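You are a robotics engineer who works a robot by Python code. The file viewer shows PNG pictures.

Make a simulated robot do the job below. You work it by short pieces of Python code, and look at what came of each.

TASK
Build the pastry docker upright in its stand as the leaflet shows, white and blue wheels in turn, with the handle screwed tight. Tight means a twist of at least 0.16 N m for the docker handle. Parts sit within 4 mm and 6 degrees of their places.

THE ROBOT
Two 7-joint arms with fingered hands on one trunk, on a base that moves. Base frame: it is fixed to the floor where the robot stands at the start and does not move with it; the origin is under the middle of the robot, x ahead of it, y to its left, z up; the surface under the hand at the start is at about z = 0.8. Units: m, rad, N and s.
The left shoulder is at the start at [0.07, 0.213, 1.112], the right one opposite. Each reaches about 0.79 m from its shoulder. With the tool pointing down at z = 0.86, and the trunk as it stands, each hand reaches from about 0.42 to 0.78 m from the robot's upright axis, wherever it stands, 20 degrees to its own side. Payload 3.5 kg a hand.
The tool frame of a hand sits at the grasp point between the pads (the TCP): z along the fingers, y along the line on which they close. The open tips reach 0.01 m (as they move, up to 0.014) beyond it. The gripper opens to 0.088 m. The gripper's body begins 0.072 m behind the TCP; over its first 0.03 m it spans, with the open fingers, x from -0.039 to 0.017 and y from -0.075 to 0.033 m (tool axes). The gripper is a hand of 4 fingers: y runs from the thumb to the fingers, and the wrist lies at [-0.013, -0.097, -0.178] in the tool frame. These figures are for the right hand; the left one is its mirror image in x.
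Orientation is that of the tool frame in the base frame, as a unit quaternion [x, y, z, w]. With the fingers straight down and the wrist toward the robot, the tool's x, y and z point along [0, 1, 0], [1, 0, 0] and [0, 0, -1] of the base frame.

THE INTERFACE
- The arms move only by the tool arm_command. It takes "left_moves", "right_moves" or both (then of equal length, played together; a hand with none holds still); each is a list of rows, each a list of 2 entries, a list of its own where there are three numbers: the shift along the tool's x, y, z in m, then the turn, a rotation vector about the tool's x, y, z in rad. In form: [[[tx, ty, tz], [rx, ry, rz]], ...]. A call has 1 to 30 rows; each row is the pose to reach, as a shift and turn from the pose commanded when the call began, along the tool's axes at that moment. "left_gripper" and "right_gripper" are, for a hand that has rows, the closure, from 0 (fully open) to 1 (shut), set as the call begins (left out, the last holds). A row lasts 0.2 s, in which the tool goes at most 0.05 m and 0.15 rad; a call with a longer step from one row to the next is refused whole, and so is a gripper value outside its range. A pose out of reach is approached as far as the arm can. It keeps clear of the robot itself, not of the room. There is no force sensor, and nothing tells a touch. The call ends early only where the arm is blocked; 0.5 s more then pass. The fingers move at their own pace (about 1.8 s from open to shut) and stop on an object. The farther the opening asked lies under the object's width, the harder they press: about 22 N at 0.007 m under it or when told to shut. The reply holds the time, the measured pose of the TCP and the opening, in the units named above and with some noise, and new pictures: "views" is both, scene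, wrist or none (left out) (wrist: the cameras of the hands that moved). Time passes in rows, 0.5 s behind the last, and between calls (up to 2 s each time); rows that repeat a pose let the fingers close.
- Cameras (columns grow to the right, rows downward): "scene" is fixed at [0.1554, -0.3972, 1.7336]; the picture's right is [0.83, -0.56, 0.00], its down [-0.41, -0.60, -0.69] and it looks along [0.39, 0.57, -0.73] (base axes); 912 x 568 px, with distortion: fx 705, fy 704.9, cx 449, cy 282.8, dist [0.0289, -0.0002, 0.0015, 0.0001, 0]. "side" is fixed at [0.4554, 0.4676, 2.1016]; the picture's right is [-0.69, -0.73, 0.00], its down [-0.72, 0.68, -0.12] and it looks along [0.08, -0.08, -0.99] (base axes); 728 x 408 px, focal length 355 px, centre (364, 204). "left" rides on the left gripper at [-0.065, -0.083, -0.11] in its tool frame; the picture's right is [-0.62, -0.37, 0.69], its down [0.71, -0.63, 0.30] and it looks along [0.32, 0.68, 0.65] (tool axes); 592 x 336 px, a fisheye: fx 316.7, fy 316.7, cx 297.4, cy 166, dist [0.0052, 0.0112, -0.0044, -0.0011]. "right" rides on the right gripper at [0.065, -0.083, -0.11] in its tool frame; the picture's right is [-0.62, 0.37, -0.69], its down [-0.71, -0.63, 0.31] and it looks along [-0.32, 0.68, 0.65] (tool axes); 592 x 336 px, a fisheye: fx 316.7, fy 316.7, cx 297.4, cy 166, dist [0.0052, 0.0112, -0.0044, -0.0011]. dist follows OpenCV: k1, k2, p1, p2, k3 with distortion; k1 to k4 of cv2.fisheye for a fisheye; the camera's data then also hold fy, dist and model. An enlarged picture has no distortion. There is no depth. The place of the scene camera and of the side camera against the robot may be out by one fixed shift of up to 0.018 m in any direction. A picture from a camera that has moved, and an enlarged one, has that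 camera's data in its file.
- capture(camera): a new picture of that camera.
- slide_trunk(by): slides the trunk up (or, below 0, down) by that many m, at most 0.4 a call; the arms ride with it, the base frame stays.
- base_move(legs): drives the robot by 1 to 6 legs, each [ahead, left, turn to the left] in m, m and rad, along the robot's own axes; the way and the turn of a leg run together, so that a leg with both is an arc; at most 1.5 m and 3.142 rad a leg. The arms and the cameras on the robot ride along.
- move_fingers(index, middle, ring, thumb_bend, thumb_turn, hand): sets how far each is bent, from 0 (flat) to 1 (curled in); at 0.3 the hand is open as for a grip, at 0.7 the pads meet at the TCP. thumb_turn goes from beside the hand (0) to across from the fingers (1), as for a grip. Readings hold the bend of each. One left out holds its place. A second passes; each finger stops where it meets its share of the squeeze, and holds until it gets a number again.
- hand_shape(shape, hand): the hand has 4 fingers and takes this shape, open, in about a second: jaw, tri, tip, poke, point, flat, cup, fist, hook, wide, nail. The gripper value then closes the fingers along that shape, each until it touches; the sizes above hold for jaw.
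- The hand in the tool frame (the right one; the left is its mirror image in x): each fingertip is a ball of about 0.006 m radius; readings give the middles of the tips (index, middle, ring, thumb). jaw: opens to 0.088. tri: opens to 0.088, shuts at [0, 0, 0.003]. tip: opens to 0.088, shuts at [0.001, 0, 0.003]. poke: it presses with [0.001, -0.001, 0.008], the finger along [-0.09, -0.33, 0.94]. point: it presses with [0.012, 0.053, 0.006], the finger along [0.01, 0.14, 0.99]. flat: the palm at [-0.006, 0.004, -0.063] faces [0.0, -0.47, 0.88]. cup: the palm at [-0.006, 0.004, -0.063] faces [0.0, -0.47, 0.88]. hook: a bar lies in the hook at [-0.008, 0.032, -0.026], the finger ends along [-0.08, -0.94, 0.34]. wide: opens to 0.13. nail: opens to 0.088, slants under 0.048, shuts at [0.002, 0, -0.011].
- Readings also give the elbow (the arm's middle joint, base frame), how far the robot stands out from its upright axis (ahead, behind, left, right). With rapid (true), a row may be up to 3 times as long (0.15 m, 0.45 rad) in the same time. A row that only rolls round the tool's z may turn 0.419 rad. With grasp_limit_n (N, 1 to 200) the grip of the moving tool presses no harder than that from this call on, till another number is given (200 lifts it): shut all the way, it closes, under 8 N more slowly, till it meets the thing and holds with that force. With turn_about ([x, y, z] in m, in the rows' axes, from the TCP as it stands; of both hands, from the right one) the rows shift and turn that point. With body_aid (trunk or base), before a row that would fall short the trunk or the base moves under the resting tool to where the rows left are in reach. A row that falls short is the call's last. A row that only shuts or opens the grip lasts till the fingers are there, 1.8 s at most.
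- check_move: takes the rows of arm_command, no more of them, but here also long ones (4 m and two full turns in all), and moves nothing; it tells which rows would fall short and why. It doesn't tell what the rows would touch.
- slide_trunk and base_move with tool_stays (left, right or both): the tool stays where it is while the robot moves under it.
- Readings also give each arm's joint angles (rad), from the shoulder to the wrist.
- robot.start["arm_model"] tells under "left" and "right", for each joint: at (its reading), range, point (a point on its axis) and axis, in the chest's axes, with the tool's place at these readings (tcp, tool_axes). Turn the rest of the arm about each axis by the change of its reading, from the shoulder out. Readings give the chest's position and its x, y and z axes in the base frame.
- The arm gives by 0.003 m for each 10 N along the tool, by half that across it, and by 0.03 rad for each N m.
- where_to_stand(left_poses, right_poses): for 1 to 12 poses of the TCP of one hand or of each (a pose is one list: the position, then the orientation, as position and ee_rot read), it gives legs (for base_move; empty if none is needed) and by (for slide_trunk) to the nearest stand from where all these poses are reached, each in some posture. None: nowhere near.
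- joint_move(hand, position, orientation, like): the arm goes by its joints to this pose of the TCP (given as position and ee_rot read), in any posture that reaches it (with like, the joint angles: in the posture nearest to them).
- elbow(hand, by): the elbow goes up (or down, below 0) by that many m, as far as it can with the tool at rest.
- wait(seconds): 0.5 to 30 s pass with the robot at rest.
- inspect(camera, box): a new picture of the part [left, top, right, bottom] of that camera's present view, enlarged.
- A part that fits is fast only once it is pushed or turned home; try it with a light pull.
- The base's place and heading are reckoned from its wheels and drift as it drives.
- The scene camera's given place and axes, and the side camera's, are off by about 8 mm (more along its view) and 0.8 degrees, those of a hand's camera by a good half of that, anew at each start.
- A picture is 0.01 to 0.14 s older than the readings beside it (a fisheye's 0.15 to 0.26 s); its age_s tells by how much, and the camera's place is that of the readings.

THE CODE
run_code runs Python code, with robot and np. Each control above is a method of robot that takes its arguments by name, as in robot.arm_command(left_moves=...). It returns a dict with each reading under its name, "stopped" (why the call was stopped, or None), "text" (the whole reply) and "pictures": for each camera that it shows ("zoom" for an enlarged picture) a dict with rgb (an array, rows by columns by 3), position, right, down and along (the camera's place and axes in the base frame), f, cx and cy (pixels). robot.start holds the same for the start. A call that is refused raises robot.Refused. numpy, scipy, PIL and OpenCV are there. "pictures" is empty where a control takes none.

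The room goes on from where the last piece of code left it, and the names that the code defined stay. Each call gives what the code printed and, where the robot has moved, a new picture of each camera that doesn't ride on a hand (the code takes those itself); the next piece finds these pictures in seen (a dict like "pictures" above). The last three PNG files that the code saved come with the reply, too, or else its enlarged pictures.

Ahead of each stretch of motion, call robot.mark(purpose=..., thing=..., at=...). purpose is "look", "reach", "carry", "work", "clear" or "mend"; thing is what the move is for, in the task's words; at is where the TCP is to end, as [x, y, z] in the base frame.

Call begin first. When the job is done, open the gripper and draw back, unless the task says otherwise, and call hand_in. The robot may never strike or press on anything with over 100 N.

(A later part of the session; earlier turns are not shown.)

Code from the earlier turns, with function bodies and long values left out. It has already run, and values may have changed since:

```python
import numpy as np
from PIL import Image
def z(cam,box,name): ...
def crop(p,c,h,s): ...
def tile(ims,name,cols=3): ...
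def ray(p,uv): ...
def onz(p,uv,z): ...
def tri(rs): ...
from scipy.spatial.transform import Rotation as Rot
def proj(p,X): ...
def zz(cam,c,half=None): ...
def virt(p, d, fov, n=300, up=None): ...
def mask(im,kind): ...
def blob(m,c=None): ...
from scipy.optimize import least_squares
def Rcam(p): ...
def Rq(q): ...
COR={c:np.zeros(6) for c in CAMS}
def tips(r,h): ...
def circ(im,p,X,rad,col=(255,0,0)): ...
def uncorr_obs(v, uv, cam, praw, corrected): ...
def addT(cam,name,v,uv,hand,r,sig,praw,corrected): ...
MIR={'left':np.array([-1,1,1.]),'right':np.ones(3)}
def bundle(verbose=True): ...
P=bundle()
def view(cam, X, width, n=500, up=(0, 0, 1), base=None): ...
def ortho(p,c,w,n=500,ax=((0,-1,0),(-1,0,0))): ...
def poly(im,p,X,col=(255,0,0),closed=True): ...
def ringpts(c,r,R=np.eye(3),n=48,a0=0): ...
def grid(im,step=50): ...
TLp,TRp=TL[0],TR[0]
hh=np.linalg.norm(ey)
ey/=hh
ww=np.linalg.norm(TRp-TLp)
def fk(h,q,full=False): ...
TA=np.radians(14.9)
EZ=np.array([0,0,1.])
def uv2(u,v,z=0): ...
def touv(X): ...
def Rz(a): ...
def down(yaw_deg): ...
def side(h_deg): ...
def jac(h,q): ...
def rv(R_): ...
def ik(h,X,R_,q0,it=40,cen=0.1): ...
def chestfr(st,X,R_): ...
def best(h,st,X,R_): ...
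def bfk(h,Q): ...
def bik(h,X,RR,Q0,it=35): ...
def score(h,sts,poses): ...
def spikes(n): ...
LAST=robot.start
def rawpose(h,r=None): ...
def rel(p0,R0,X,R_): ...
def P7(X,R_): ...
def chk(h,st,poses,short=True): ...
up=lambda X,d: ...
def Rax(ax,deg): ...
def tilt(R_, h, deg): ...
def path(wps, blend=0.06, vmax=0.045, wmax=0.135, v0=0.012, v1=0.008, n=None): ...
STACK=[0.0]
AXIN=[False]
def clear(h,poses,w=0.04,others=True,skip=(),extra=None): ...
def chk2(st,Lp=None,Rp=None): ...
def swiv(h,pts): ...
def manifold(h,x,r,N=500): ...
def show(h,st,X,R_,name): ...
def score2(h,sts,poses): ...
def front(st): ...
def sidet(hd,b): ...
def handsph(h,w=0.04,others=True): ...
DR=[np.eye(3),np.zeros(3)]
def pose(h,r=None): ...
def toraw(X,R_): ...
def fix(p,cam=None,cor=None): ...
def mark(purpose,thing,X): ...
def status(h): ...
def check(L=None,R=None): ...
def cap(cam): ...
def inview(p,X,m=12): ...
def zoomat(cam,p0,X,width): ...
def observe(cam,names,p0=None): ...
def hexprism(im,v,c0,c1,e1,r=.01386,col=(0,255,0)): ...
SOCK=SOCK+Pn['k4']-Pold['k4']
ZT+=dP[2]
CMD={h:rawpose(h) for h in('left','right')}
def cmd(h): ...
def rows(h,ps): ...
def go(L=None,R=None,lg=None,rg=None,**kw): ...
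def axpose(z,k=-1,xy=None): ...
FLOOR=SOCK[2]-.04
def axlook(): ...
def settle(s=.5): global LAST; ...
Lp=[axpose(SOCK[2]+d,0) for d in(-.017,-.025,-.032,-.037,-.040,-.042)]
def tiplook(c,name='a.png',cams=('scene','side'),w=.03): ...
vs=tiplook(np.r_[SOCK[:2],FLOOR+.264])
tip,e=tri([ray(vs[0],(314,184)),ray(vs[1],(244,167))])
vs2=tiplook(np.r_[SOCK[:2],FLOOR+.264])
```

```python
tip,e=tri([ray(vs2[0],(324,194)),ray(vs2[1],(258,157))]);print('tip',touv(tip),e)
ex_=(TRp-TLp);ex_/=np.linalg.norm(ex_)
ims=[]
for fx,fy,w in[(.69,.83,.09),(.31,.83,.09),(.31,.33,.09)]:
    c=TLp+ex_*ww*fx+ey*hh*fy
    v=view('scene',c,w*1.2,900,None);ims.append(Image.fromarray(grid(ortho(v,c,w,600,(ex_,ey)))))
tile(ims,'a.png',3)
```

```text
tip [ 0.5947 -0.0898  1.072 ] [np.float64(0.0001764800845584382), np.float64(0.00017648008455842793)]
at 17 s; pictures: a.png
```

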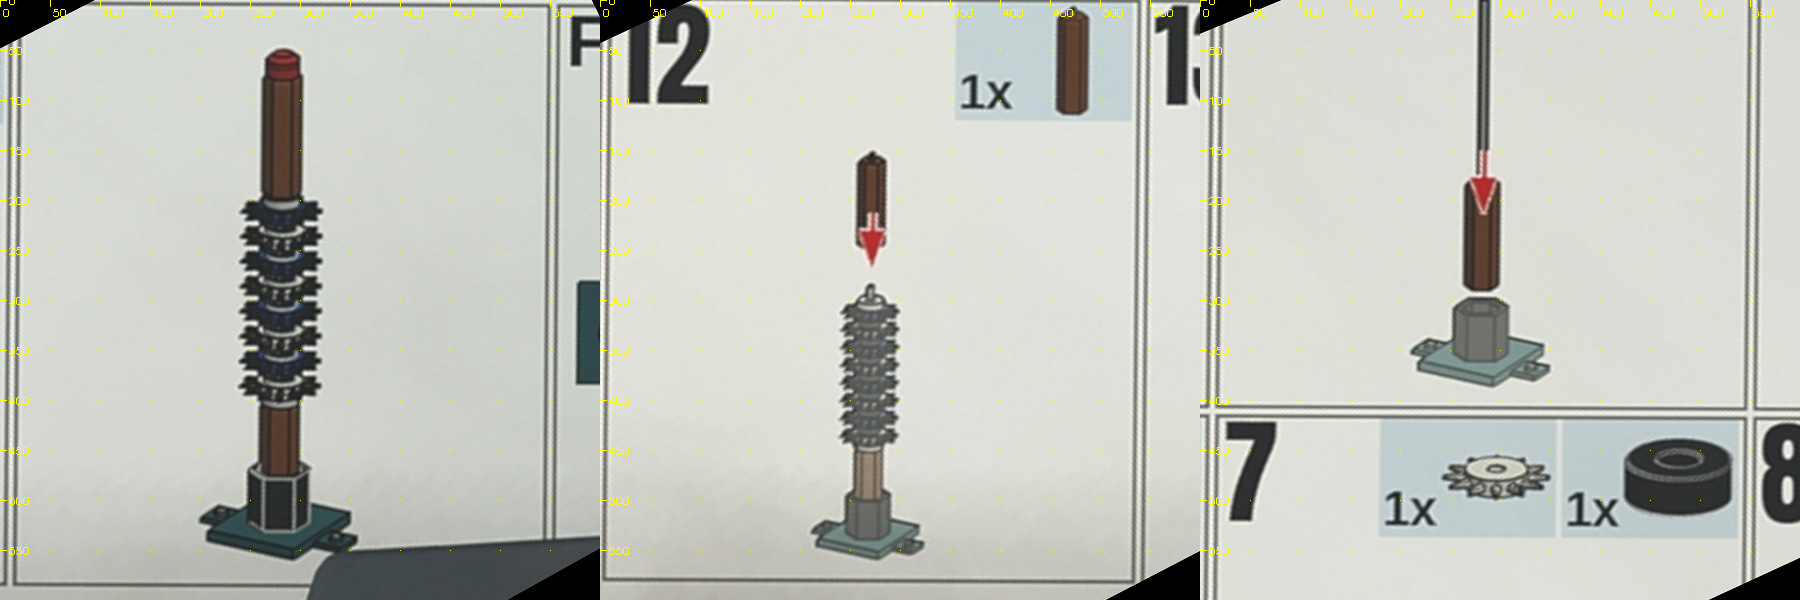

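```python
AXIN[0]=True
Bst=(.24,-.25,26,1.111)
def at_station(st,X,R_):  # where a pose meant for stand st lies while the base is still here
    x,r=chestfr(st,X,R_);th=LAST['robot x, y, heading'][2];return Rz(th)@x+np.array(LAST['chest position']),Rz(th)@r
LPK=at_station(Bst,uv2(.54,.13,1.10),down(-58))
p,R_=axpose(SOCK[2]-.041,0)
back=p-R_[:,2]*.05+EZ*.006
Lp=path([(p,R_),(back,R_,.03),LPK],v0=.01,v1=.015)
print(len(Lp),touv(LPK[0]),clear('left',Lp[1:],.05),check(Lp))
mark('clear','axle',LPK[0])
go([(p,R_)],lg=.45)
go(Lp)
vs2=tiplook(np.r_[SOCK[:2],FLOOR+.265])
```

```text
16 [0.4763 0.0889 1.0989] [(29.1, 'grip', 0, 10), (32.0, 'sock', 0, 0), (39.1, 'rod', 0, 10), (58.0, 'plate', 0, 3)] OK
t 17.6 n 1 err mm [ 1.8  2.2 -0.8] deg [0.29 0.03 0.18]
left uvz [ 0.5872 -0.0897  0.8693] w 0.0218 swiv 169 q [ 1.89 -0.2   0.32  1.82  0.36  1.45 -1.5 ] margin 0.20
t 22.4 n 16 err mm [ 0.6  0.8 -0.4] deg [ 0.13 -0.22  0.37]
left uvz [0.4771 0.0895 1.0985] w 0.0476 swiv 152 q [ 2.9   0.43 -0.06  1.77 -0.51 -1.05 -1.18] margin 0.07
at 22 s; pictures: scene, side, a.png
```

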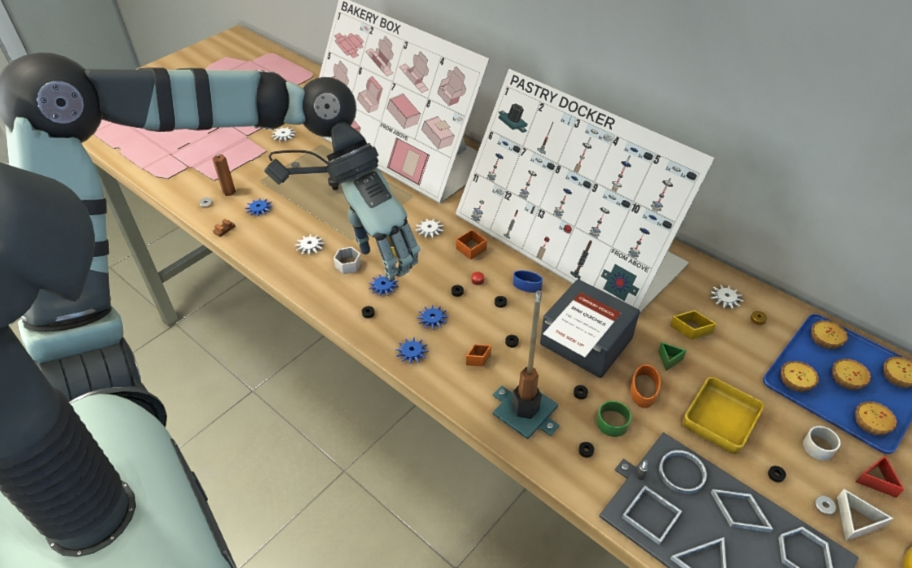

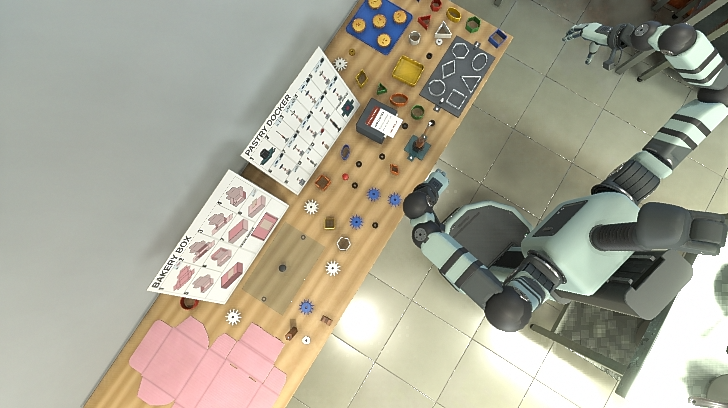

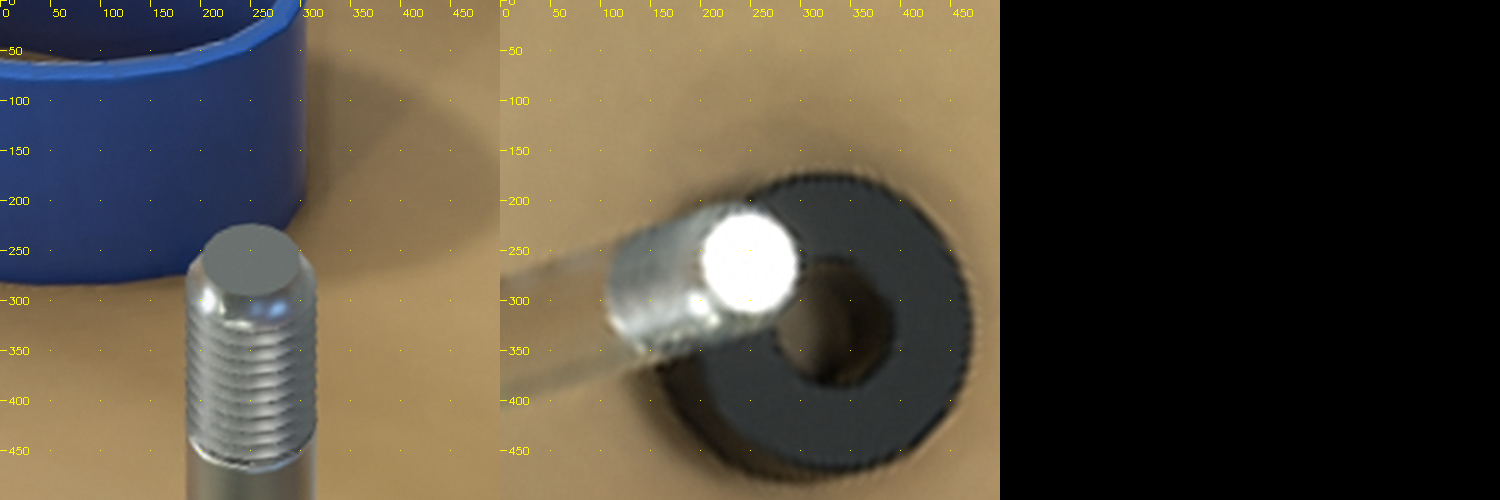

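```python
tip,e=tri([ray(vs2[0],(252,259)),ray(vs2[1],(250,262))]);print('tip',touv(tip),e);ROD=tip.copy()
pl=cap('left');pr=cap('right')
names=[n for n in P if n[0] in 'kbwc']
o1,i1=observe('left',names,pl);o2,i2=observe('right',names,pr)
tile(i1+i2,'a.png',8);print([(o[0],o[1]) for o in o1+o2])
vl=view('left',ROD,.03,500,base=pl)
tile([Image.fromarray(pl['rgb']),Image.fromarray(pr['rgb']),Image.fromarray(grid(vl['rgb']))],'b.png',3)
```

```text
tip [ 0.5888 -0.0882  1.0717] [np.float64(0.0002737329537682908), np.float64(0.000273732953768507)]
[('left', 'k3'), ('left', 'k4'), ('left', 'k5'), ('right', 'k6')]
at 22 s; pictures: a.png, b.png
```

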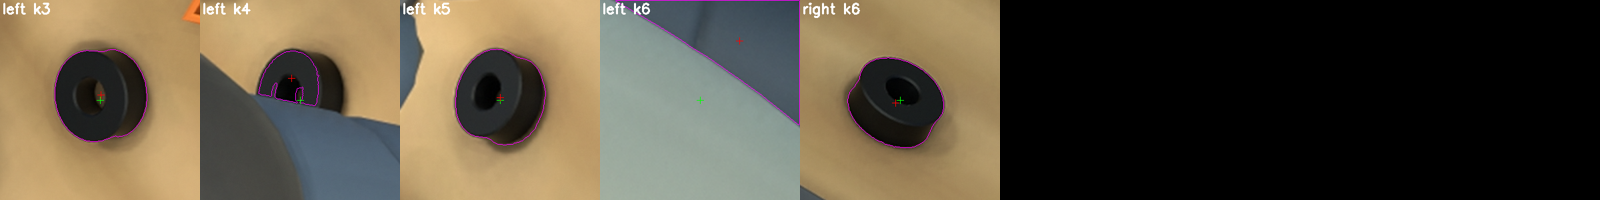

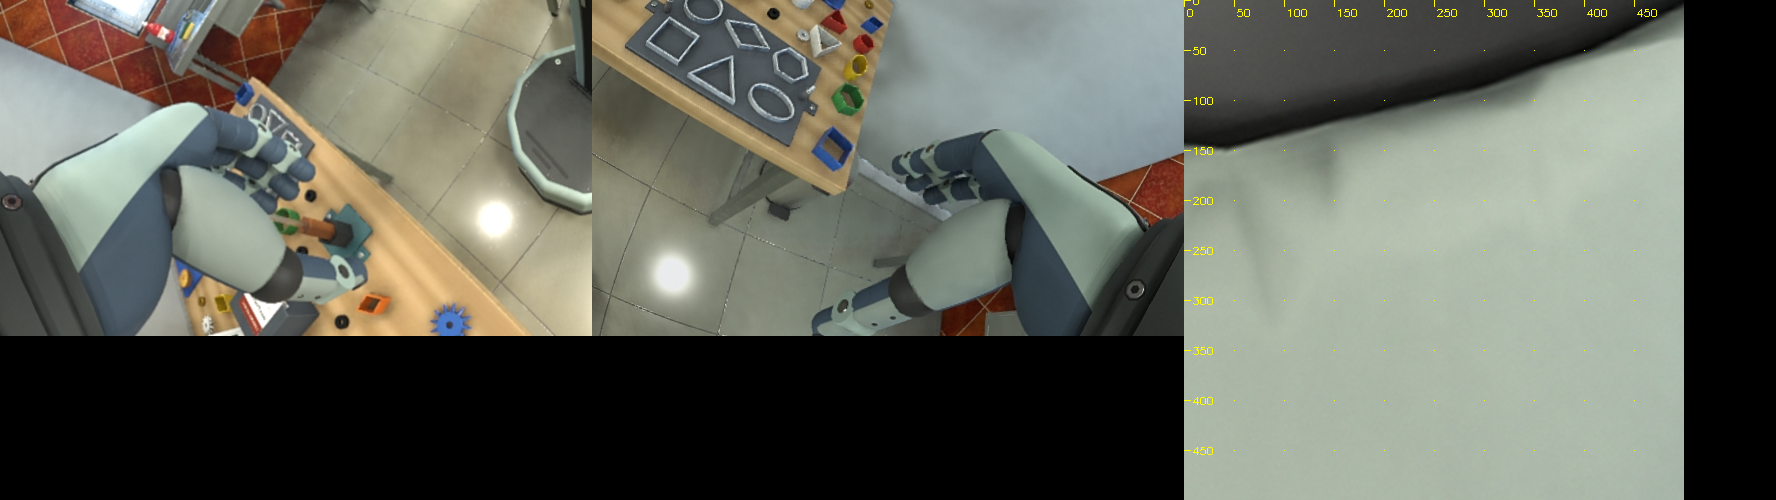

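```python
def basepose():
    x,y,th=LAST['robot x, y, heading'];p=DR[0]@np.array([x,y,0])+DR[1];return p,th+np.arctan2(DR[0][1,0],DR[0][0,0])
def leg_to(st):
    p,th=basepose();dth=TA+np.radians(st[2])-th;d=(Rz(th).T@(uv2(st[0],st[1])-p))[:2]
    Vm=np.array([[np.sin(dth),-(1-np.cos(dth))],[1-np.cos(dth),np.sin(dth)]])/dth
    return [float(a) for a in np.r_[np.linalg.solve(Vm,d),dth]]
def drive(st):
    global LAST
    lg=leg_to(st);print(lg)
    old={h:(rawpose(h),CMD[h]) for h in CMD}
    LAST=robot.base_move(legs=[lg]);print(LAST['stopped'],LAST['time_s'],LAST['robot x, y, heading'],LAST['chest position'])
    for h in CMD: CMD[h]=rawpose(h);status(h)
    p,th=basepose();print(touv(p),np.degrees(th-TA))
mark('reach','grey washer',uv2(.827,-.43,1.08))
drive(Bst)
```

```text
[0.21957947884150036, -0.2792382317279452, 0.7128396640656808]
None 25.1 [0.29, -0.1781, 0.7] [0.2954, -0.1774, 1.1121]
left uvz [0.5462 0.1282 1.0982] w 0.0476 swiv 152 q [ 2.89  0.43 -0.06  1.77 -0.51 -1.05 -1.18] margin 0.08
right uvz [ 0.8237 -0.4403  1.0796] w 0.0875 swiv 98 q [ 2.98  1.23  0.66  1.82  1.37 -0.14 -1.  ] margin -0.02
[ 0.2345 -0.2467  0.    ] 25.20704565915762
at 25 s; pictures: scene, side
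```

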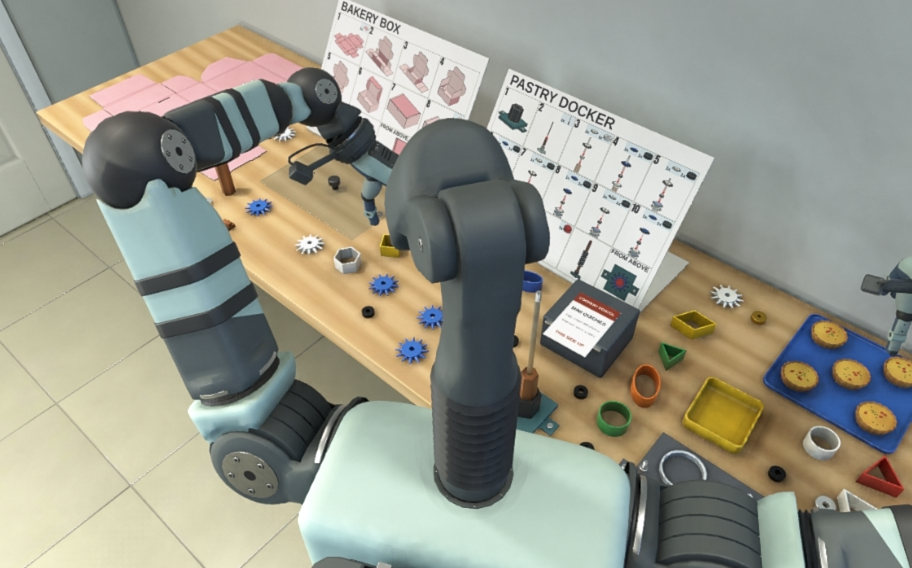

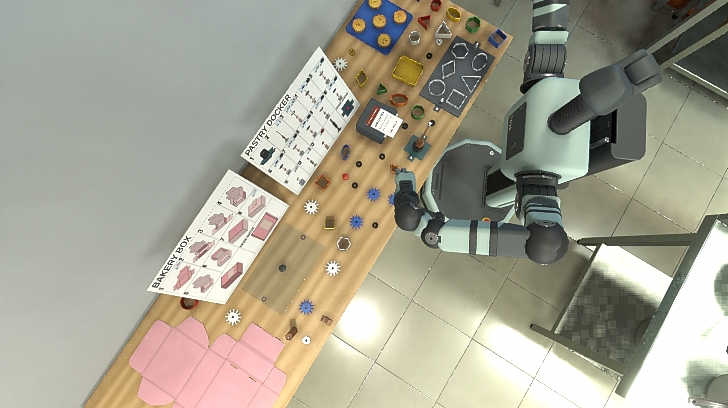

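```python
LAST=robot.hand_shape(shape='tip',hand='right');print(LAST['right_fingertips'],LAST['right_bend'],LAST['right_gripper_width'])
pl=cap('left');pr=cap('right')
names=[n for n in P if n[0] in 'kbwc']
o1,i1=observe('left',names,pl);o2,i2=observe('right',names,pr)
tile(i1+i2,'a.png',8);print([(o[0],o[1]) for o in o1+o2])
vl=view('left',ROD,.04,500,base=pl);vg=view('right',P['greyR'],.05,500,base=pr)
tile([Image.fromarray(pl['rgb']),Image.fromarray(pr['rgb']),Image.fromarray(grid(vl['rgb'])),Image.fromarray(grid(vg['rgb']))],'b.png',2)
v=view('scene',pose('right')[0]+[0,0,.04],.2,600);Image.fromarray(v['rgb']).save('c.png')
```

```text
[[-0.0004, 0.0496, 0.0026], [-0.0082, -0.0035, -0.0357], [-0.0213, -0.0063, -0.0439], [0.0004, -0.0494, 0.0011]] [0.31, 0.9, 0.93, 0.33, 0.97] 0.0878
[('left', 'blueB'), ('left', 'blueC'), ('left', 'cap'), ('left', 'k1'), ('left', 'k2'), ('left', 'k3'), ('left', 'k4'), ('left', 'k5'), ('left', 'k6'), ('right', 'k6'), ('right', 'whiteD')]
at 26 s; pictures: scene, side, a.png, b.png, c.png
```

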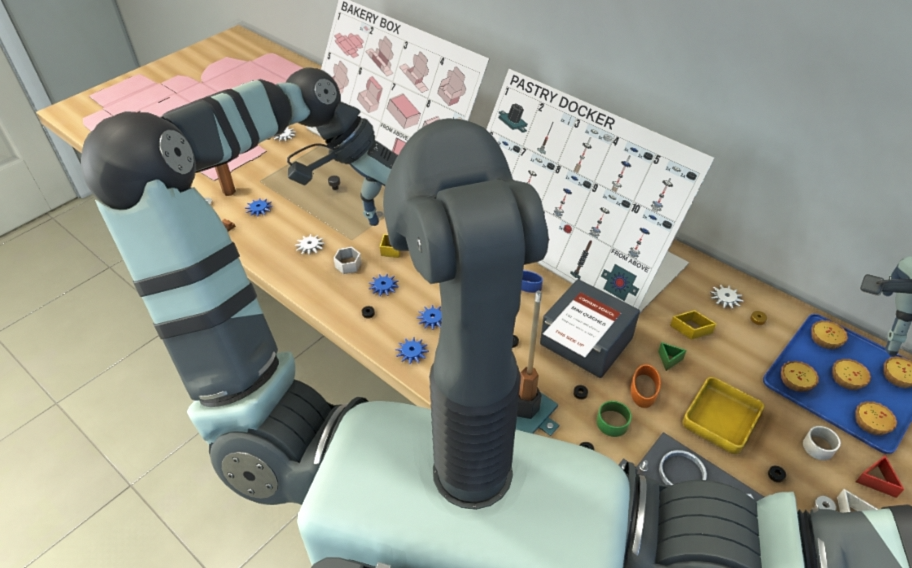

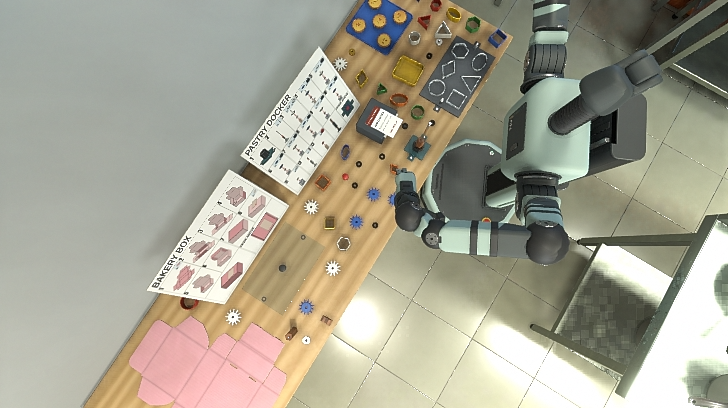

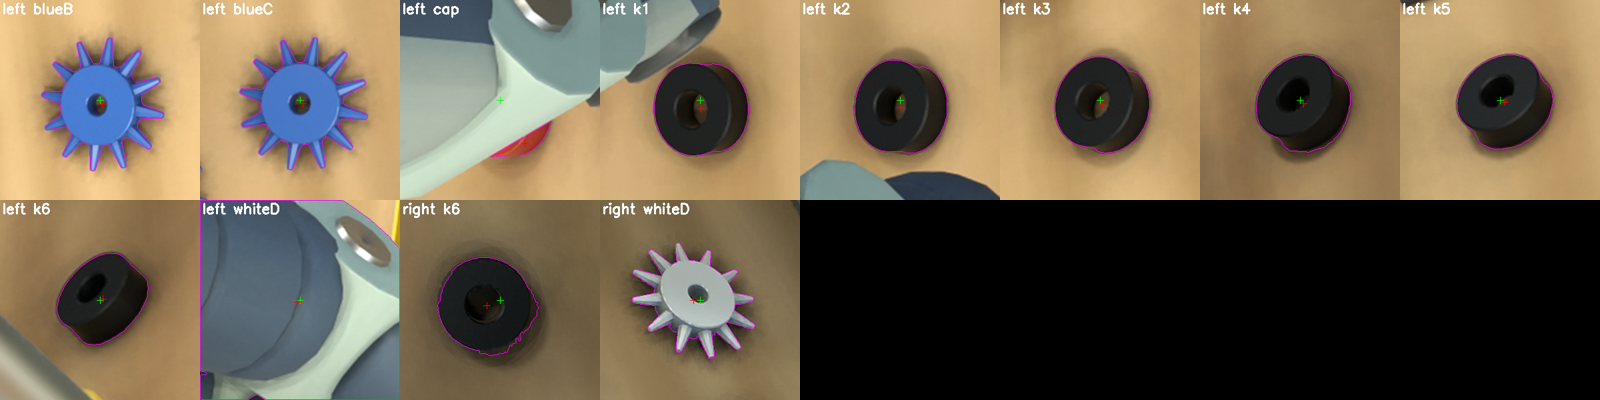

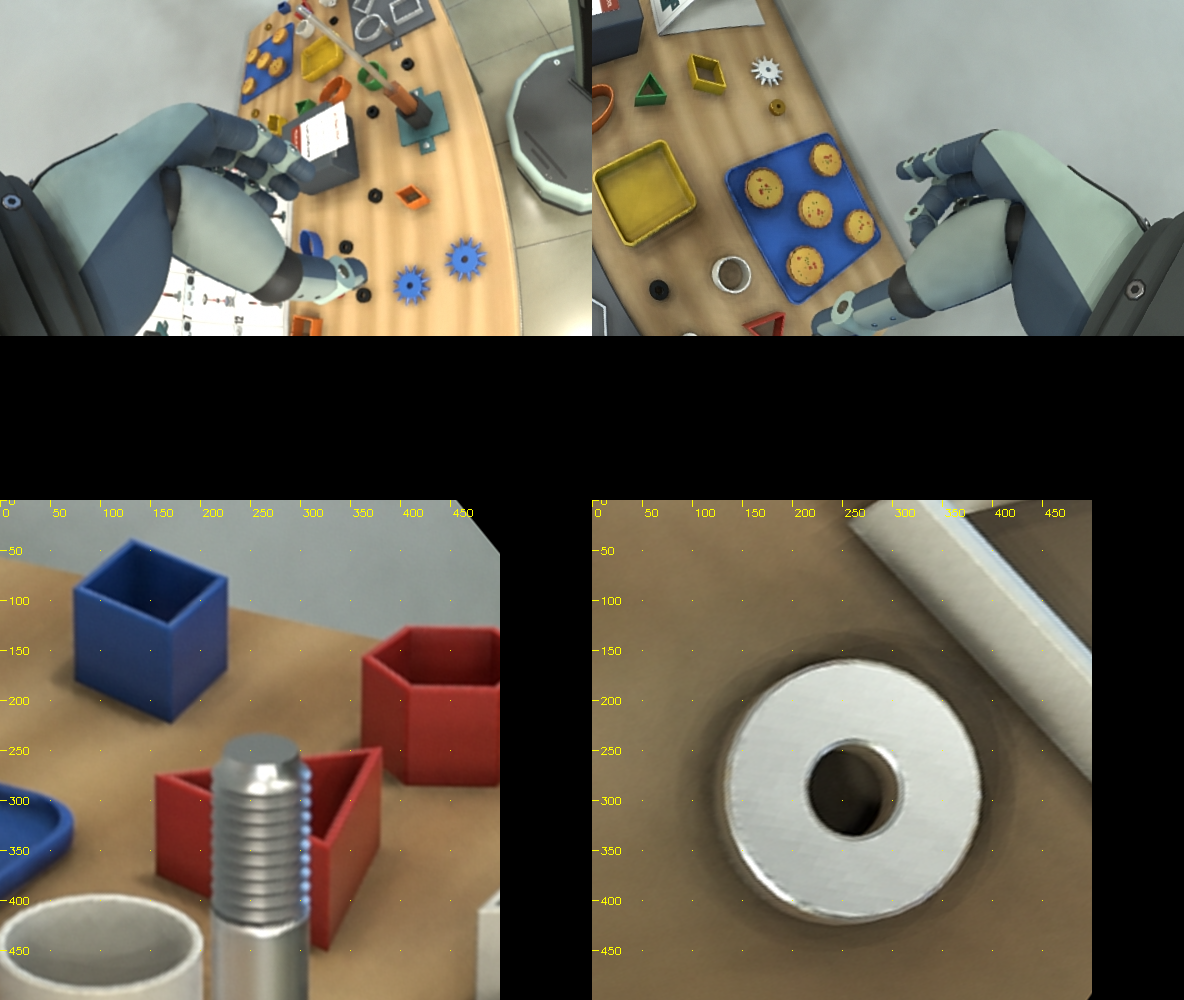

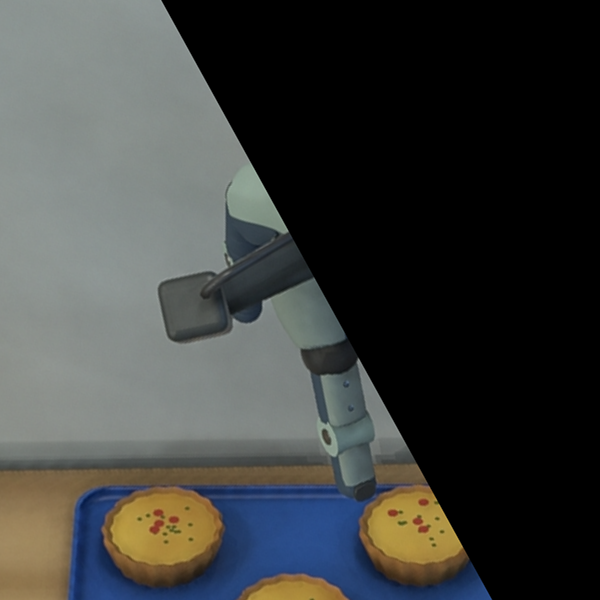

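```python
def pxobs(v,uv,p0,name):
    pf=fix(p0);return (p0['cam'],name,Rcam(p0),np.array(p0['position']),Rcam(pf).T@ray(v,uv)[1],0.0004)
PX={'rod':ROD}
def fitdrift(obs,z=False):
    allP={**P,**PX};c=uv2(.65,0);x0=np.zeros(10)
    def res(x):
        Rw=Rz(x[2]);t=np.array([x[0],x[1],x[3]])+c-Rw@c;r=[]
        for cam,n,R0,p0,d,s in obs:
            k=4 if cam=='left' else 7
            o=Rw@(p0+R0@COR[cam][3:])+t;dd=Rw@R0@Rot.from_rotvec(COR[cam][:3]+x[k:k+3]).as_matrix()@d
            r.append(np.cross(allP[n]-o,dd)/s)
        return np.r_[np.concatenate(r),x[4:]/.002,x[3]/.001]
    s=least_squares(res,x0,x_scale=.01);x=s.x;Rw=Rz(x[2])
    DR[0]=Rw;DR[1]=np.array([x[0],x[1],x[3]])+c-Rw@c
    print('drift',x,[(o[0][0],o[1],round(float(np.linalg.norm(s.fun[3*i:3*i+3])*o[5]*1e3),1)) for i,o in enumerate(obs)])
obsB=[o for o in o1+o2 if o[1]!='cap']+[pxobs(vl,(261,249),pl,'rod'),pxobs(vg,(260,292),pr,'greyR')]
fitdrift(obsB)
_hs2=handsph
def handsph(h,w=0.04,others=True):
    if others!='tip': return _hs2(h,w,others)
    o=_hs2(h,w,False);e=np.array([[-.008,-.0035,-.036,.007],[-.009,.009,-.029,.009],[-.01,.022,-.04,.01],[-.01,.018,-.066,.012],[-.021,-.006,-.044,.007],[-.024,.006,-.035,.009],[-.026,.018,-.044,.01],[-.027,.013,-.066,.012]]);e[:,:3]*=MIR[h]
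    o[:20,2]-=.002*(o[:20,2]>0)
    return np.vstack([o,e])
for y,tl in[(30,0),(30,10),(45,0),(15,0)]:
    print('greyR',y,tl,clear('right',[(np.r_[P['greyR'][:2],ZT+.0105],tilt(down(y),'right',tl))],.038,'tip',skip=('greyR','table')))
STACK[0]=.02
for y in(45,60,75,90,105):
  for tl in(15,25,35):
    R_=tilt(down(y),'right',tl);print('k4',y,tl,clear('right',[(np.r_[P['k4'][:2],ZT+.0105]+EZ*d,R_) for d in(0,)],.034,'tip',skip=('k4','table')))
STACK[0]=0
print(clear('right',[(np.r_[P['whiteD'][:2],ZT+.0105],down(32))],.07,'tip',skip=('whiteD','table')))
```

```text
drift [ 0.0028 -0.0006  0.0026 -0.0012  0.0022  0.002  -0.0002  0.0006  0.0002  0.0019] [('l', 'blueB', 0.1), ('l', 'blueC', 0.1), ('l', 'k1', 0.2), ('l', 'k2', 0.2), ('l', 'k3', 0.1), ('l', 'k4', 0.3), ('l', 'k5', 0.1), ('l', 'k6', 0.2), ('r', 'k6', 0.5), ('r', 'whiteD', 0.2), ('l', 'rod', 0.1), ('r', 'greyR', 0.3)]
greyR 30 0 [(10.4, 'wtri', 0, 27), (13.7, 'board', 0, 12), (38.4, 'k6', 0, 3), (41.5, 'wcyl', 0, 3)]
greyR 30 10 [(12.6, 'board', 0, 13), (14.5, 'wtri', 0, 11), (36.8, 'k6', 0, 4), (41.7, 'wcyl', 0, 3)]
greyR 45 0 [(5.3, 'wtri', 0, 13), (17.8, 'board', 0, 13), (32.3, 'k6', 0, 3), (44.5, 'wcyl', 0, 3)]
greyR 15 0 [(9.2, 'wtri', 0, 27), (11.1, 'board', 0, 12), (40.9, 'wcyl', 0, 3), (45.3, 'k6', 0, 3)]
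k4 45 15 [(-11.8, 'card', 0, 29), (8.1, 'box', 0, 32), (12.0, 'stack', 0, 22), (17.9, 'green', 0, 13)]
k4 45 25 [(-7.6, 'stack', 0, 22), (-6.9, 'card', 0, 33), (14.1, 'grip', 0, 21), (14.2, 'box', 0, 32)]
k4 45 35 [(-25.2, 'stack', 0, 22), (-3.1, 'grip', 0, 22), (-2.0, 'card', 0, 33), (-1.0, 'rod', 0, 22)]
k4 60 15 [(-7.1, 'card', 0, 33), (9.6, 'box', 0, 32), (12.3, 'green', 0, 14), (24.4, 'stack', 0, 21)]
k4 60 25 [(-5.6, 'card', 0, 33), (8.7, 'stack', 0, 21), (14.0, 'green', 0, 13), (17.2, 'box', 0, 32)]
k4 60 35 [(-5.3, 'stack', 0, 21), (2.4, 'card', 0, 32), (9.2, 'grip', 0, 21), (14.3, 'green', 0, 11)]
k4 75 15 [(-7.4, 'card', 0, 33), (7.8, 'green', 0, 14), (12.6, 'box', 0, 32), (28.1, 'stack', 0, 20)]
k4 75 25 [(-3.0, 'card', 0, 33), (8.4, 'green', 0, 14), (15.0, 'stack', 0, 20), (21.0, 'box', 0, 32)]
k4 75 35 [(3.9, 'card', 0, 32), (4.5, 'stack', 0, 20), (9.1, 'green', 0, 14), (16.8, 'grip', 0, 20)]
k4 90 15 [(-7.4, 'card', 0, 33), (5.8, 'green', 0, 14), (16.8, 'box', 0, 32), (28.8, 'plate', 0, 4)]
k4 90 25 [(0.0, 'card', 0, 33), (4.9, 'green', 0, 14), (19.9, 'stack', 0, 20), (24.5, 'box', 0, 31)]
k4 90 35 [(4.1, 'green', 0, 14), (6.7, 'card', 0, 32), (11.9, 'stack', 0, 20), (20.3, 'sock', 0, 9)]
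k4 105 15 [(-6.9, 'card', 0, 33), (6.7, 'green', 0, 14), (19.4, 'box', 0, 31), (22.9, 'plate', 0, 3)]
k4 105 25 [(3.0, 'card', 0, 33), (4.4, 'green', 0, 14), (20.7, 'plate', 0, 4), (26.2, 'stack', 0, 20)]
k4 105 35 [(1.5, 'green', 0, 15), (10.1, 'card', 0, 32), (17.7, 'plate', 0, 5), (21.4, 'post', 0, 24)]
[(29.4, 'diamond', 0, 14), (30.8, 'brass', 0, 12), (67.3, 'leaf1', 0, 24), (86.3, 'box', 0, 24)]
at 26 s; pictures: none, as the robot has not moved
```

```python
def gval(w): return 1-w/.0875
def grasppose(n,yaw,tl=0,h='right',dz=0.0):
    R_=tilt(down(yaw),h,tl);return np.r_[P[n][:2],ZT+.006+dz]-R_[:,2]*.003,R_
def lookgrasp(h,n,extra=()):
    w=.1 if n[0] in 'bw' else .06
    ims=[]
    for cam in(h,)+tuple(extra):
        v=view(cam,P[n],w,500);im=v['rgb'].copy();circ(im,v,(DR[0]@tips(LAST,h)[[0,3]].T).T+DR[1],.006)
        poly(im,v,ringpts(np.r_[P[n][:2],ZT+.009],.0047),(0,255,0));ims.append(Image.fromarray(grid(im)))
    tile(ims,'a.png',3)
    p,R_=pose(h);T=(DR[0]@tips(LAST,h)[[0,3]].T).T+DR[1];print('tips',LAST[h+'_fingertips'],'height mm',((T[:,2]-ZT)*1e3).round(1),'part in tool mm',(R_.T@(P[n]-p)*1e3).round(1))
G=grasppose('greyR',30)
Rp=path([cmd('right'),(up(G[0],.09),G[1],.07),G],v1=.004)
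print(len(Rp),clear('right',Rp[-5:],.038,'tip',skip=('greyR','table')))
mark('reach','grey washer',G[0]);go(R=Rp,rg=gval(.038),grasp_limit_n=10)
lookgrasp('right','greyR',('side','scene'))
```

```text
11 [(9.3, 'wtri', 4, 27), (13.2, 'board', 4, 13), (38.1, 'k6', 4, 3), (41.5, 'wcyl', 4, 3)]
Traceback (most recent call last):
  File "code51", line 15, in <module>
    mark('reach','grey washer',G[0]);go(R=Rp,rg=gval(.038),grasp_limit_n=10)
                                     ~~^^^^^^^^^^^^^^^^^^^^^^^^^^^^^^^^^^^^^
  File "code35", line 7, in go
    r=_go(L,R,lg,rg,**kw)
  File "code30", line 35, in go
    if c!='OK': raise RuntimeError(c)
                ^^^^^^^^^^^^^^^^^^^^^
RuntimeError: right hand would fall short: row 3, 4, 5, 6, 7, 8, 9, 10, 11 (row 3: joint 1, 5 at its end (1 is at the shoulder); short by 0.037 m and 0.035 rad; another posture of the arm reaches the last pose; with body_aid the robot looks for a place from which the rows are in reach)
at 26 s; pictures: scene, side
```

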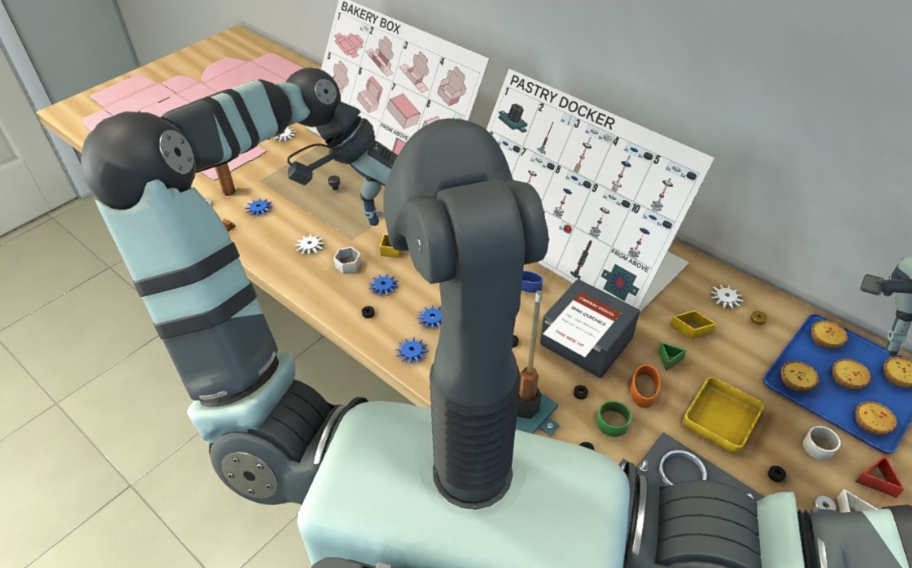

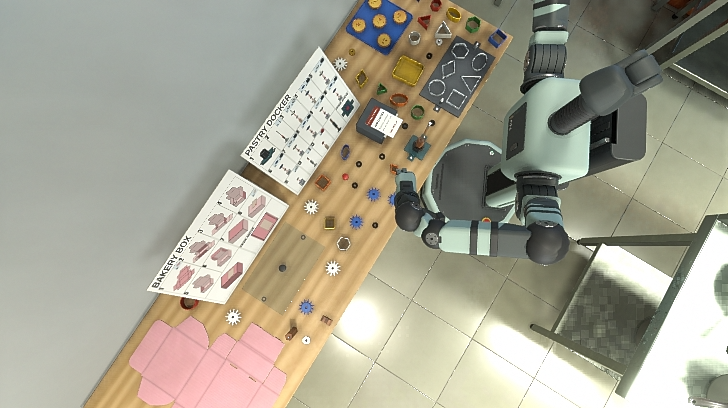

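```python
def here():
    p,th=basepose();t=touv(p);return (t[0]+.004,t[1],np.degrees(th-TA),LAST['chest position'][2])
def lst(h,X,R_,lo=60,hi=230,step=15):
    Q,sw,m,pts=manifold(h,*chestfr(here(),X,R_),800);sw=(sw+90)%360-90
    for a in range(lo,hi,step):
        k=np.where((sw>=a)&(sw<a+step)&(Q[:,0]>0))[0]
        if len(k): i=k[np.argmax(m[k])];print('  %4.0f'%sw[i],Q[i].round(2),'m %.2f'%m[i],'elbow',pts[i,3].round(2))
print('now');lst('right',*cmd('right'));print('hover');lst('right',up(G[0],.09),G[1]);print('G');lst('right',*G)
c=cmd('right')
for nm,w in[('down first',[(uv2(.80,-.44,.93),down(30)),(up(G[0],.06),G[1])]),('yaw',[(uv2(.78,-.44,.96),down(45)),(up(G[0],.06),G[1])]),('in first',[(uv2(.74,-.40,.96),down(30)),(up(G[0],.06),G[1])])]:
    print(nm,check(R=path([c]+w+[G])))
```

```text
now
    96 [ 2.9   1.24  0.76  1.8   1.4  -0.12 -1.02] m 0.06 elbow [ 0.11 -0.49  0.11]
   180 [ 2.95  0.14 -0.74  1.92 -0.44 -0.41 -0.35] m 0.02 elbow [ 0.14 -0.27  0.28]
   195 [ 2.77 -0.01 -0.96  1.89 -0.79 -0.35 -0.22] m 0.19 elbow [ 0.19 -0.24  0.27]
   205 [ 2.64 -0.07 -1.12  1.87 -1.   -0.29 -0.15] m 0.32 elbow [ 0.22 -0.22  0.25]
   212 [ 2.55 -0.11 -1.24  1.85 -1.14 -0.24 -0.1 ] m 0.29 elbow [ 0.24 -0.21  0.24]
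   226 [ 2.36 -0.14 -1.47  1.8  -1.41 -0.12 -0.03] m 0.06 elbow [ 0.28 -0.2   0.21]
hover
    74 [ 2.41  2.    1.18  2.21  1.44  0.15 -1.43] m 0.03 elbow [ 0.01 -0.49 -0.08]
    88 [ 1.88  1.95  1.49  2.23  1.17  0.09 -1.39] m 0.28 elbow [-0.01 -0.5  -0.03]
    90 [ 1.8   1.95  1.54  2.23  1.13  0.08 -1.39] m 0.28 elbow [-0.01 -0.5  -0.02]
   105 [ 1.18  1.99  1.91  2.25  0.83  0.04 -1.34] m 0.26 elbow [-0.02 -0.5   0.04]
   121 [ 0.69  2.1   2.14  2.26  0.52  0.   -1.28] m 0.25 elbow [-0.   -0.48  0.11]
   135 [ 0.36  2.24  2.23  2.27  0.22 -0.01 -1.22] m 0.25 elbow [ 0.03 -0.46  0.16]
   150 [ 0.07  2.4   2.24  2.27 -0.09 -0.02 -1.16] m 0.17 elbow [ 0.07 -0.43  0.2 ]
   179 [ 2.76  0.47 -1.01  2.26 -0.67  0.02 -1.05] m 0.21 elbow [ 0.18 -0.37  0.23]
   194 [ 2.52  0.35 -1.12  2.24 -0.99  0.06 -0.99] m 0.27 elbow [ 0.23 -0.34  0.21]
   204 [ 2.36  0.29 -1.2   2.23 -1.18  0.09 -0.96] m 0.28 elbow [ 0.27 -0.33  0.19]
   210 [ 2.28  0.26 -1.25  2.22 -1.29  0.12 -0.95] m 0.17 elbow [ 0.28 -0.32  0.17]
G
    74 [ 2.47  2.18  0.87  2.12  1.22  0.33 -1.71] m 0.25 elbow [-0.01 -0.47 -0.13]
    82 [ 2.3   2.1   0.91  2.13  1.08  0.29 -1.68] m 0.38 elbow [-0.02 -0.48 -0.1 ]
    91 [ 2.07  2.02  0.99  2.15  0.92  0.26 -1.64] m 0.37 elbow [-0.02 -0.49 -0.07]
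   106 [ 1.54  1.93  1.29  2.16  0.65  0.21 -1.56] m 0.35 elbow [-0.01 -0.5  -0.01]
   121 [ 0.84  1.91  1.75  2.17  0.37  0.18 -1.48] m 0.34 elbow [ 0.02 -0.5   0.05]
   137 [ 0.2   2.01  2.13  2.18  0.07  0.16 -1.39] m 0.34 elbow [ 0.06 -0.49  0.1 ]
   164 [ 2.7   0.85 -0.83  2.17 -0.46  0.18 -1.24] m 0.26 elbow [ 0.16 -0.45  0.15]
   180 [ 2.45  0.69 -0.86  2.16 -0.74  0.22 -1.16] m 0.36 elbow [ 0.22 -0.42  0.15]
   194 [ 2.24  0.55 -0.92  2.14 -1.    0.27 -1.09] m 0.37 elbow [ 0.27 -0.39  0.14]
   199 [ 2.18  0.51 -0.95  2.13 -1.09  0.3  -1.07] m 0.38 elbow [ 0.28 -0.38  0.13]
   211 [ 2.01  0.41 -1.03  2.12 -1.3   0.35 -1.02] m 0.17 elbow [ 0.31 -0.35  0.1 ]
down first OK
yaw OK
in first OK
at 26 s; pictures: scene, side
```

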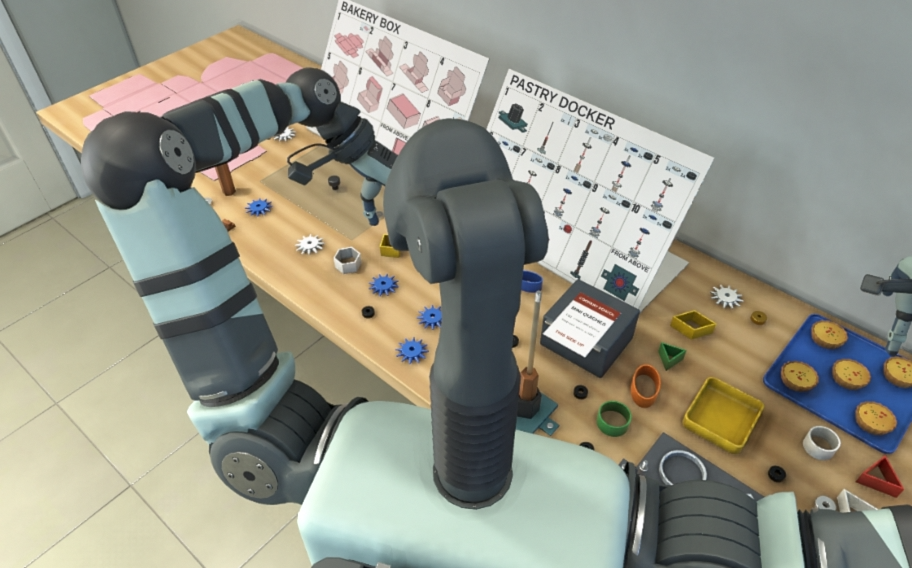

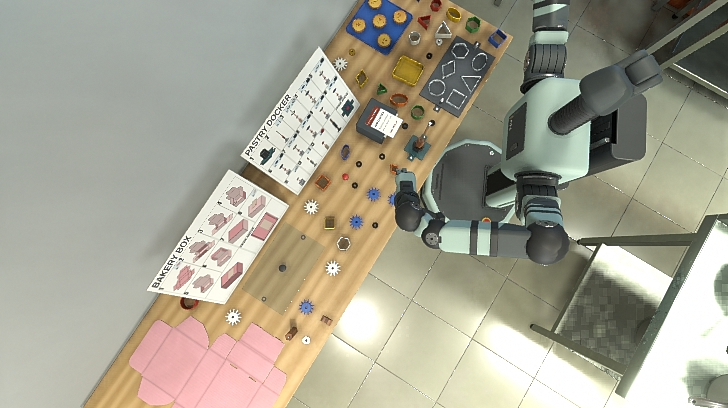

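```python
HOV=lambda y,dz=.02,tl=0,h='right':(up(ROD,dz),tilt(down(y),h,tl))
WD=grasppose('whiteD',32.3)
reach=[(uv2(.79,-.45,.93),down(30)),(up(G[0],.06),G[1]),G]
for y in(50,70,90):
  for nm,via in[('direct',[(up(G[0],.08),G[1])]),('mid',[(up(G[0],.06),G[1]),(uv2(.72,-.3,1.0),down((30+y)/2))]),('low',[(up(G[0],.06),G[1]),(uv2(.72,-.3,.92),down((30+y)/2))])]:
    seq=reach+via+[(uv2(.62,-.15,1.11),down(y)),HOV(y),HOV(y,-.018)]
    c1=check(R=seq)
    c2=check(R=seq+[HOV(y,.04),(uv2(.75,-.22,1.1),down(45)),(up(WD[0],.12),WD[1]),WD,(up(WD[0],.12),WD[1]),(uv2(.75,-.22,1.1),down(45)),HOV(y,.04),HOV(y,-.018)]) if c1=='OK' else ''
    print(y,nm,c1[:150],'|',c2[:170])
```

```text
50 direct right hand would fall short: row 5 (row 5: joint 4 at its end (1 is at the shoulder); short by 0.286 m and 0.227 rad; another posture of the arm reach | 
50 mid OK | OK
50 low OK | OK
70 direct OK | OK
70 mid OK | OK
70 low OK | OK
90 direct OK | OK
90 mid OK | OK
90 low OK | OK
at 26 s; pictures: scene, side
```

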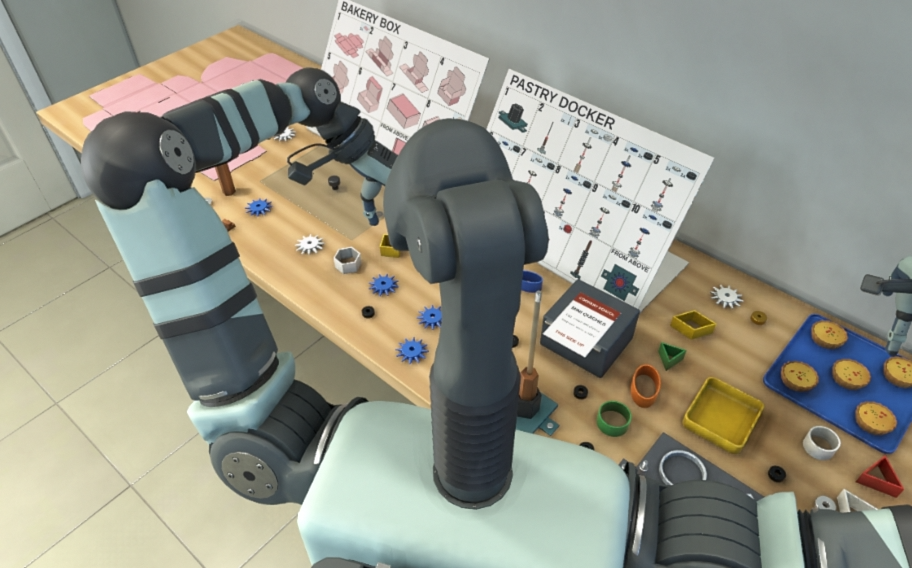

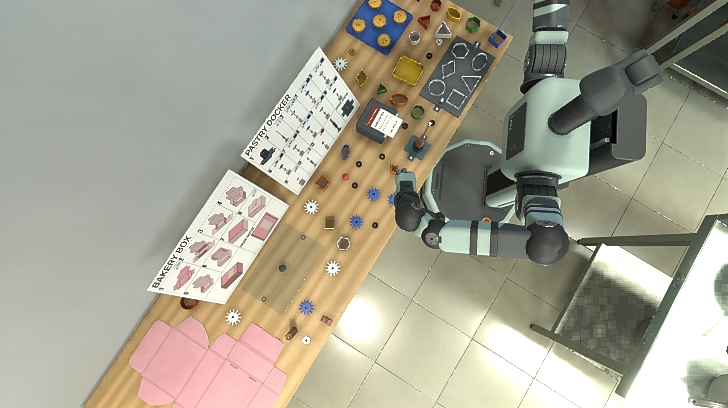

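```python
Rp=path([cmd('right'),(uv2(.79,-.45,.93),down(30),.08),(up(G[0],.065),G[1],.035),G],v1=.004)
print(len(Rp),clear('right',Rp[-6:],.038,'tip',skip=('greyR','table')))
mark('reach','grey washer',G[0]);go(R=Rp,rg=gval(.038),grasp_limit_n=10)
lookgrasp('right','greyR',('side','scene'))
```

```text
11 [(9.3, 'wtri', 5, 27), (13.2, 'board', 5, 13), (38.1, 'k6', 5, 3), (41.5, 'wcyl', 5, 3)]
t 28.6 n 11 err mm [-1.2  2.6  1.2] deg [ 0.12 -0.3  -0.03]
right uvz [ 0.7359 -0.4939  0.8095] w 0.0383 swiv 87 q [ 2.18  2.07  0.95  2.15  1.    0.28 -1.66] margin 0.36
tips [[0.0, 0.0247, 0.0029], [-0.0073, -0.0031, -0.0401], [-0.0213, -0.0058, -0.0467], [0.0003, -0.0254, 0.0017]] height mm [7.4 8.3] part in tool mm [-2.7 -1.   6.4]
at 29 s; pictures: scene, side, a.png
```

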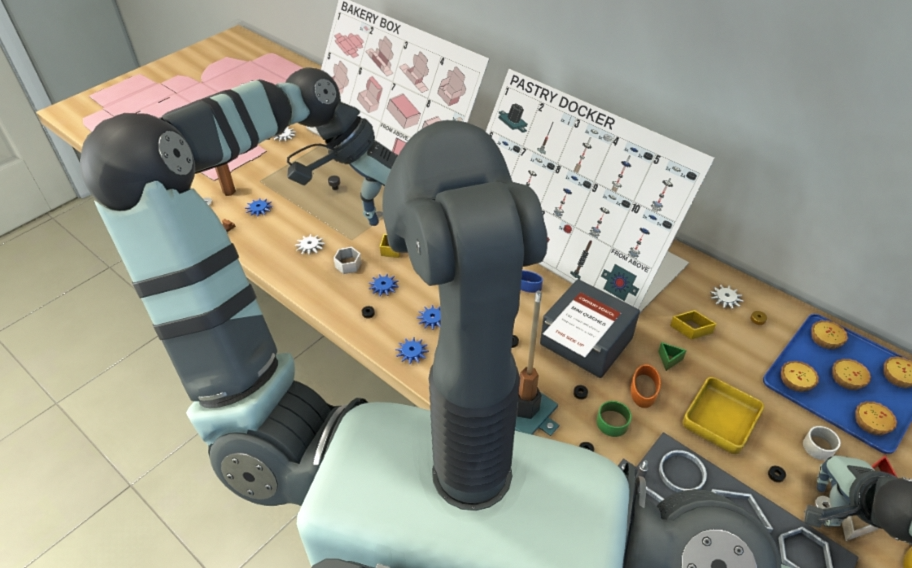

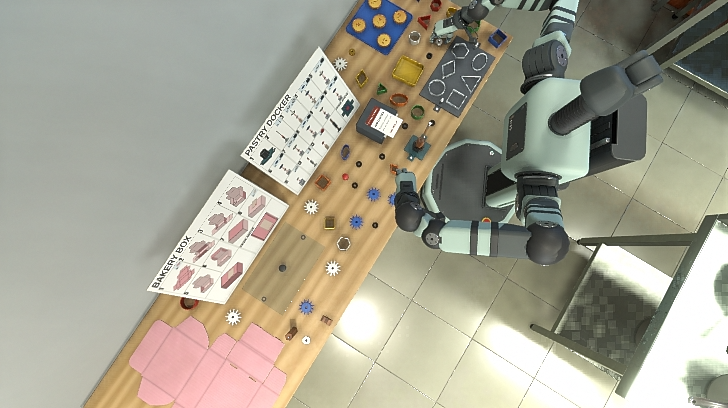

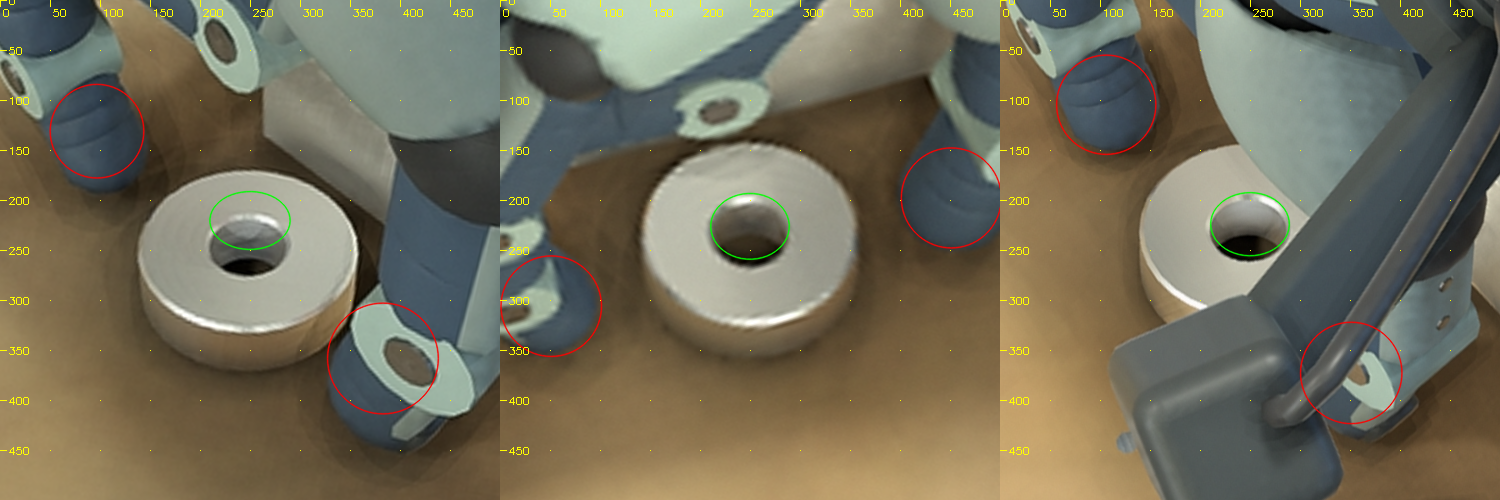

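```python
def nudge(h,d):
    p,R_=cmd(h);return [(p+np.array(d),R_)]
p,R_=pose('right');d=G[0]-p;d[2]=-.002;print(d)
go(R=nudge('right',d)*2)
lookgrasp('right','greyR',('side','scene'))
```

```text
[ 0.0012 -0.0026 -0.002 ]
t 29.5 n 2 err mm [-2.   3.5  2.7] deg [-0.04 -0.11 -0.18]
right uvz [ 0.7358 -0.4957  0.809 ] w 0.0373 swiv 87 q [ 2.18  2.06  0.95  2.14  1.    0.27 -1.66] margin 0.37
tips [[0.0, 0.0247, 0.0029], [-0.0073, -0.0031, -0.0401], [-0.0213, -0.0058, -0.0467], [0.0003, -0.0249, 0.0031]] height mm [6.8 6.5] part in tool mm [-1.1 -0.   5.9]
at 29 s; pictures: scene, side, a.png
```

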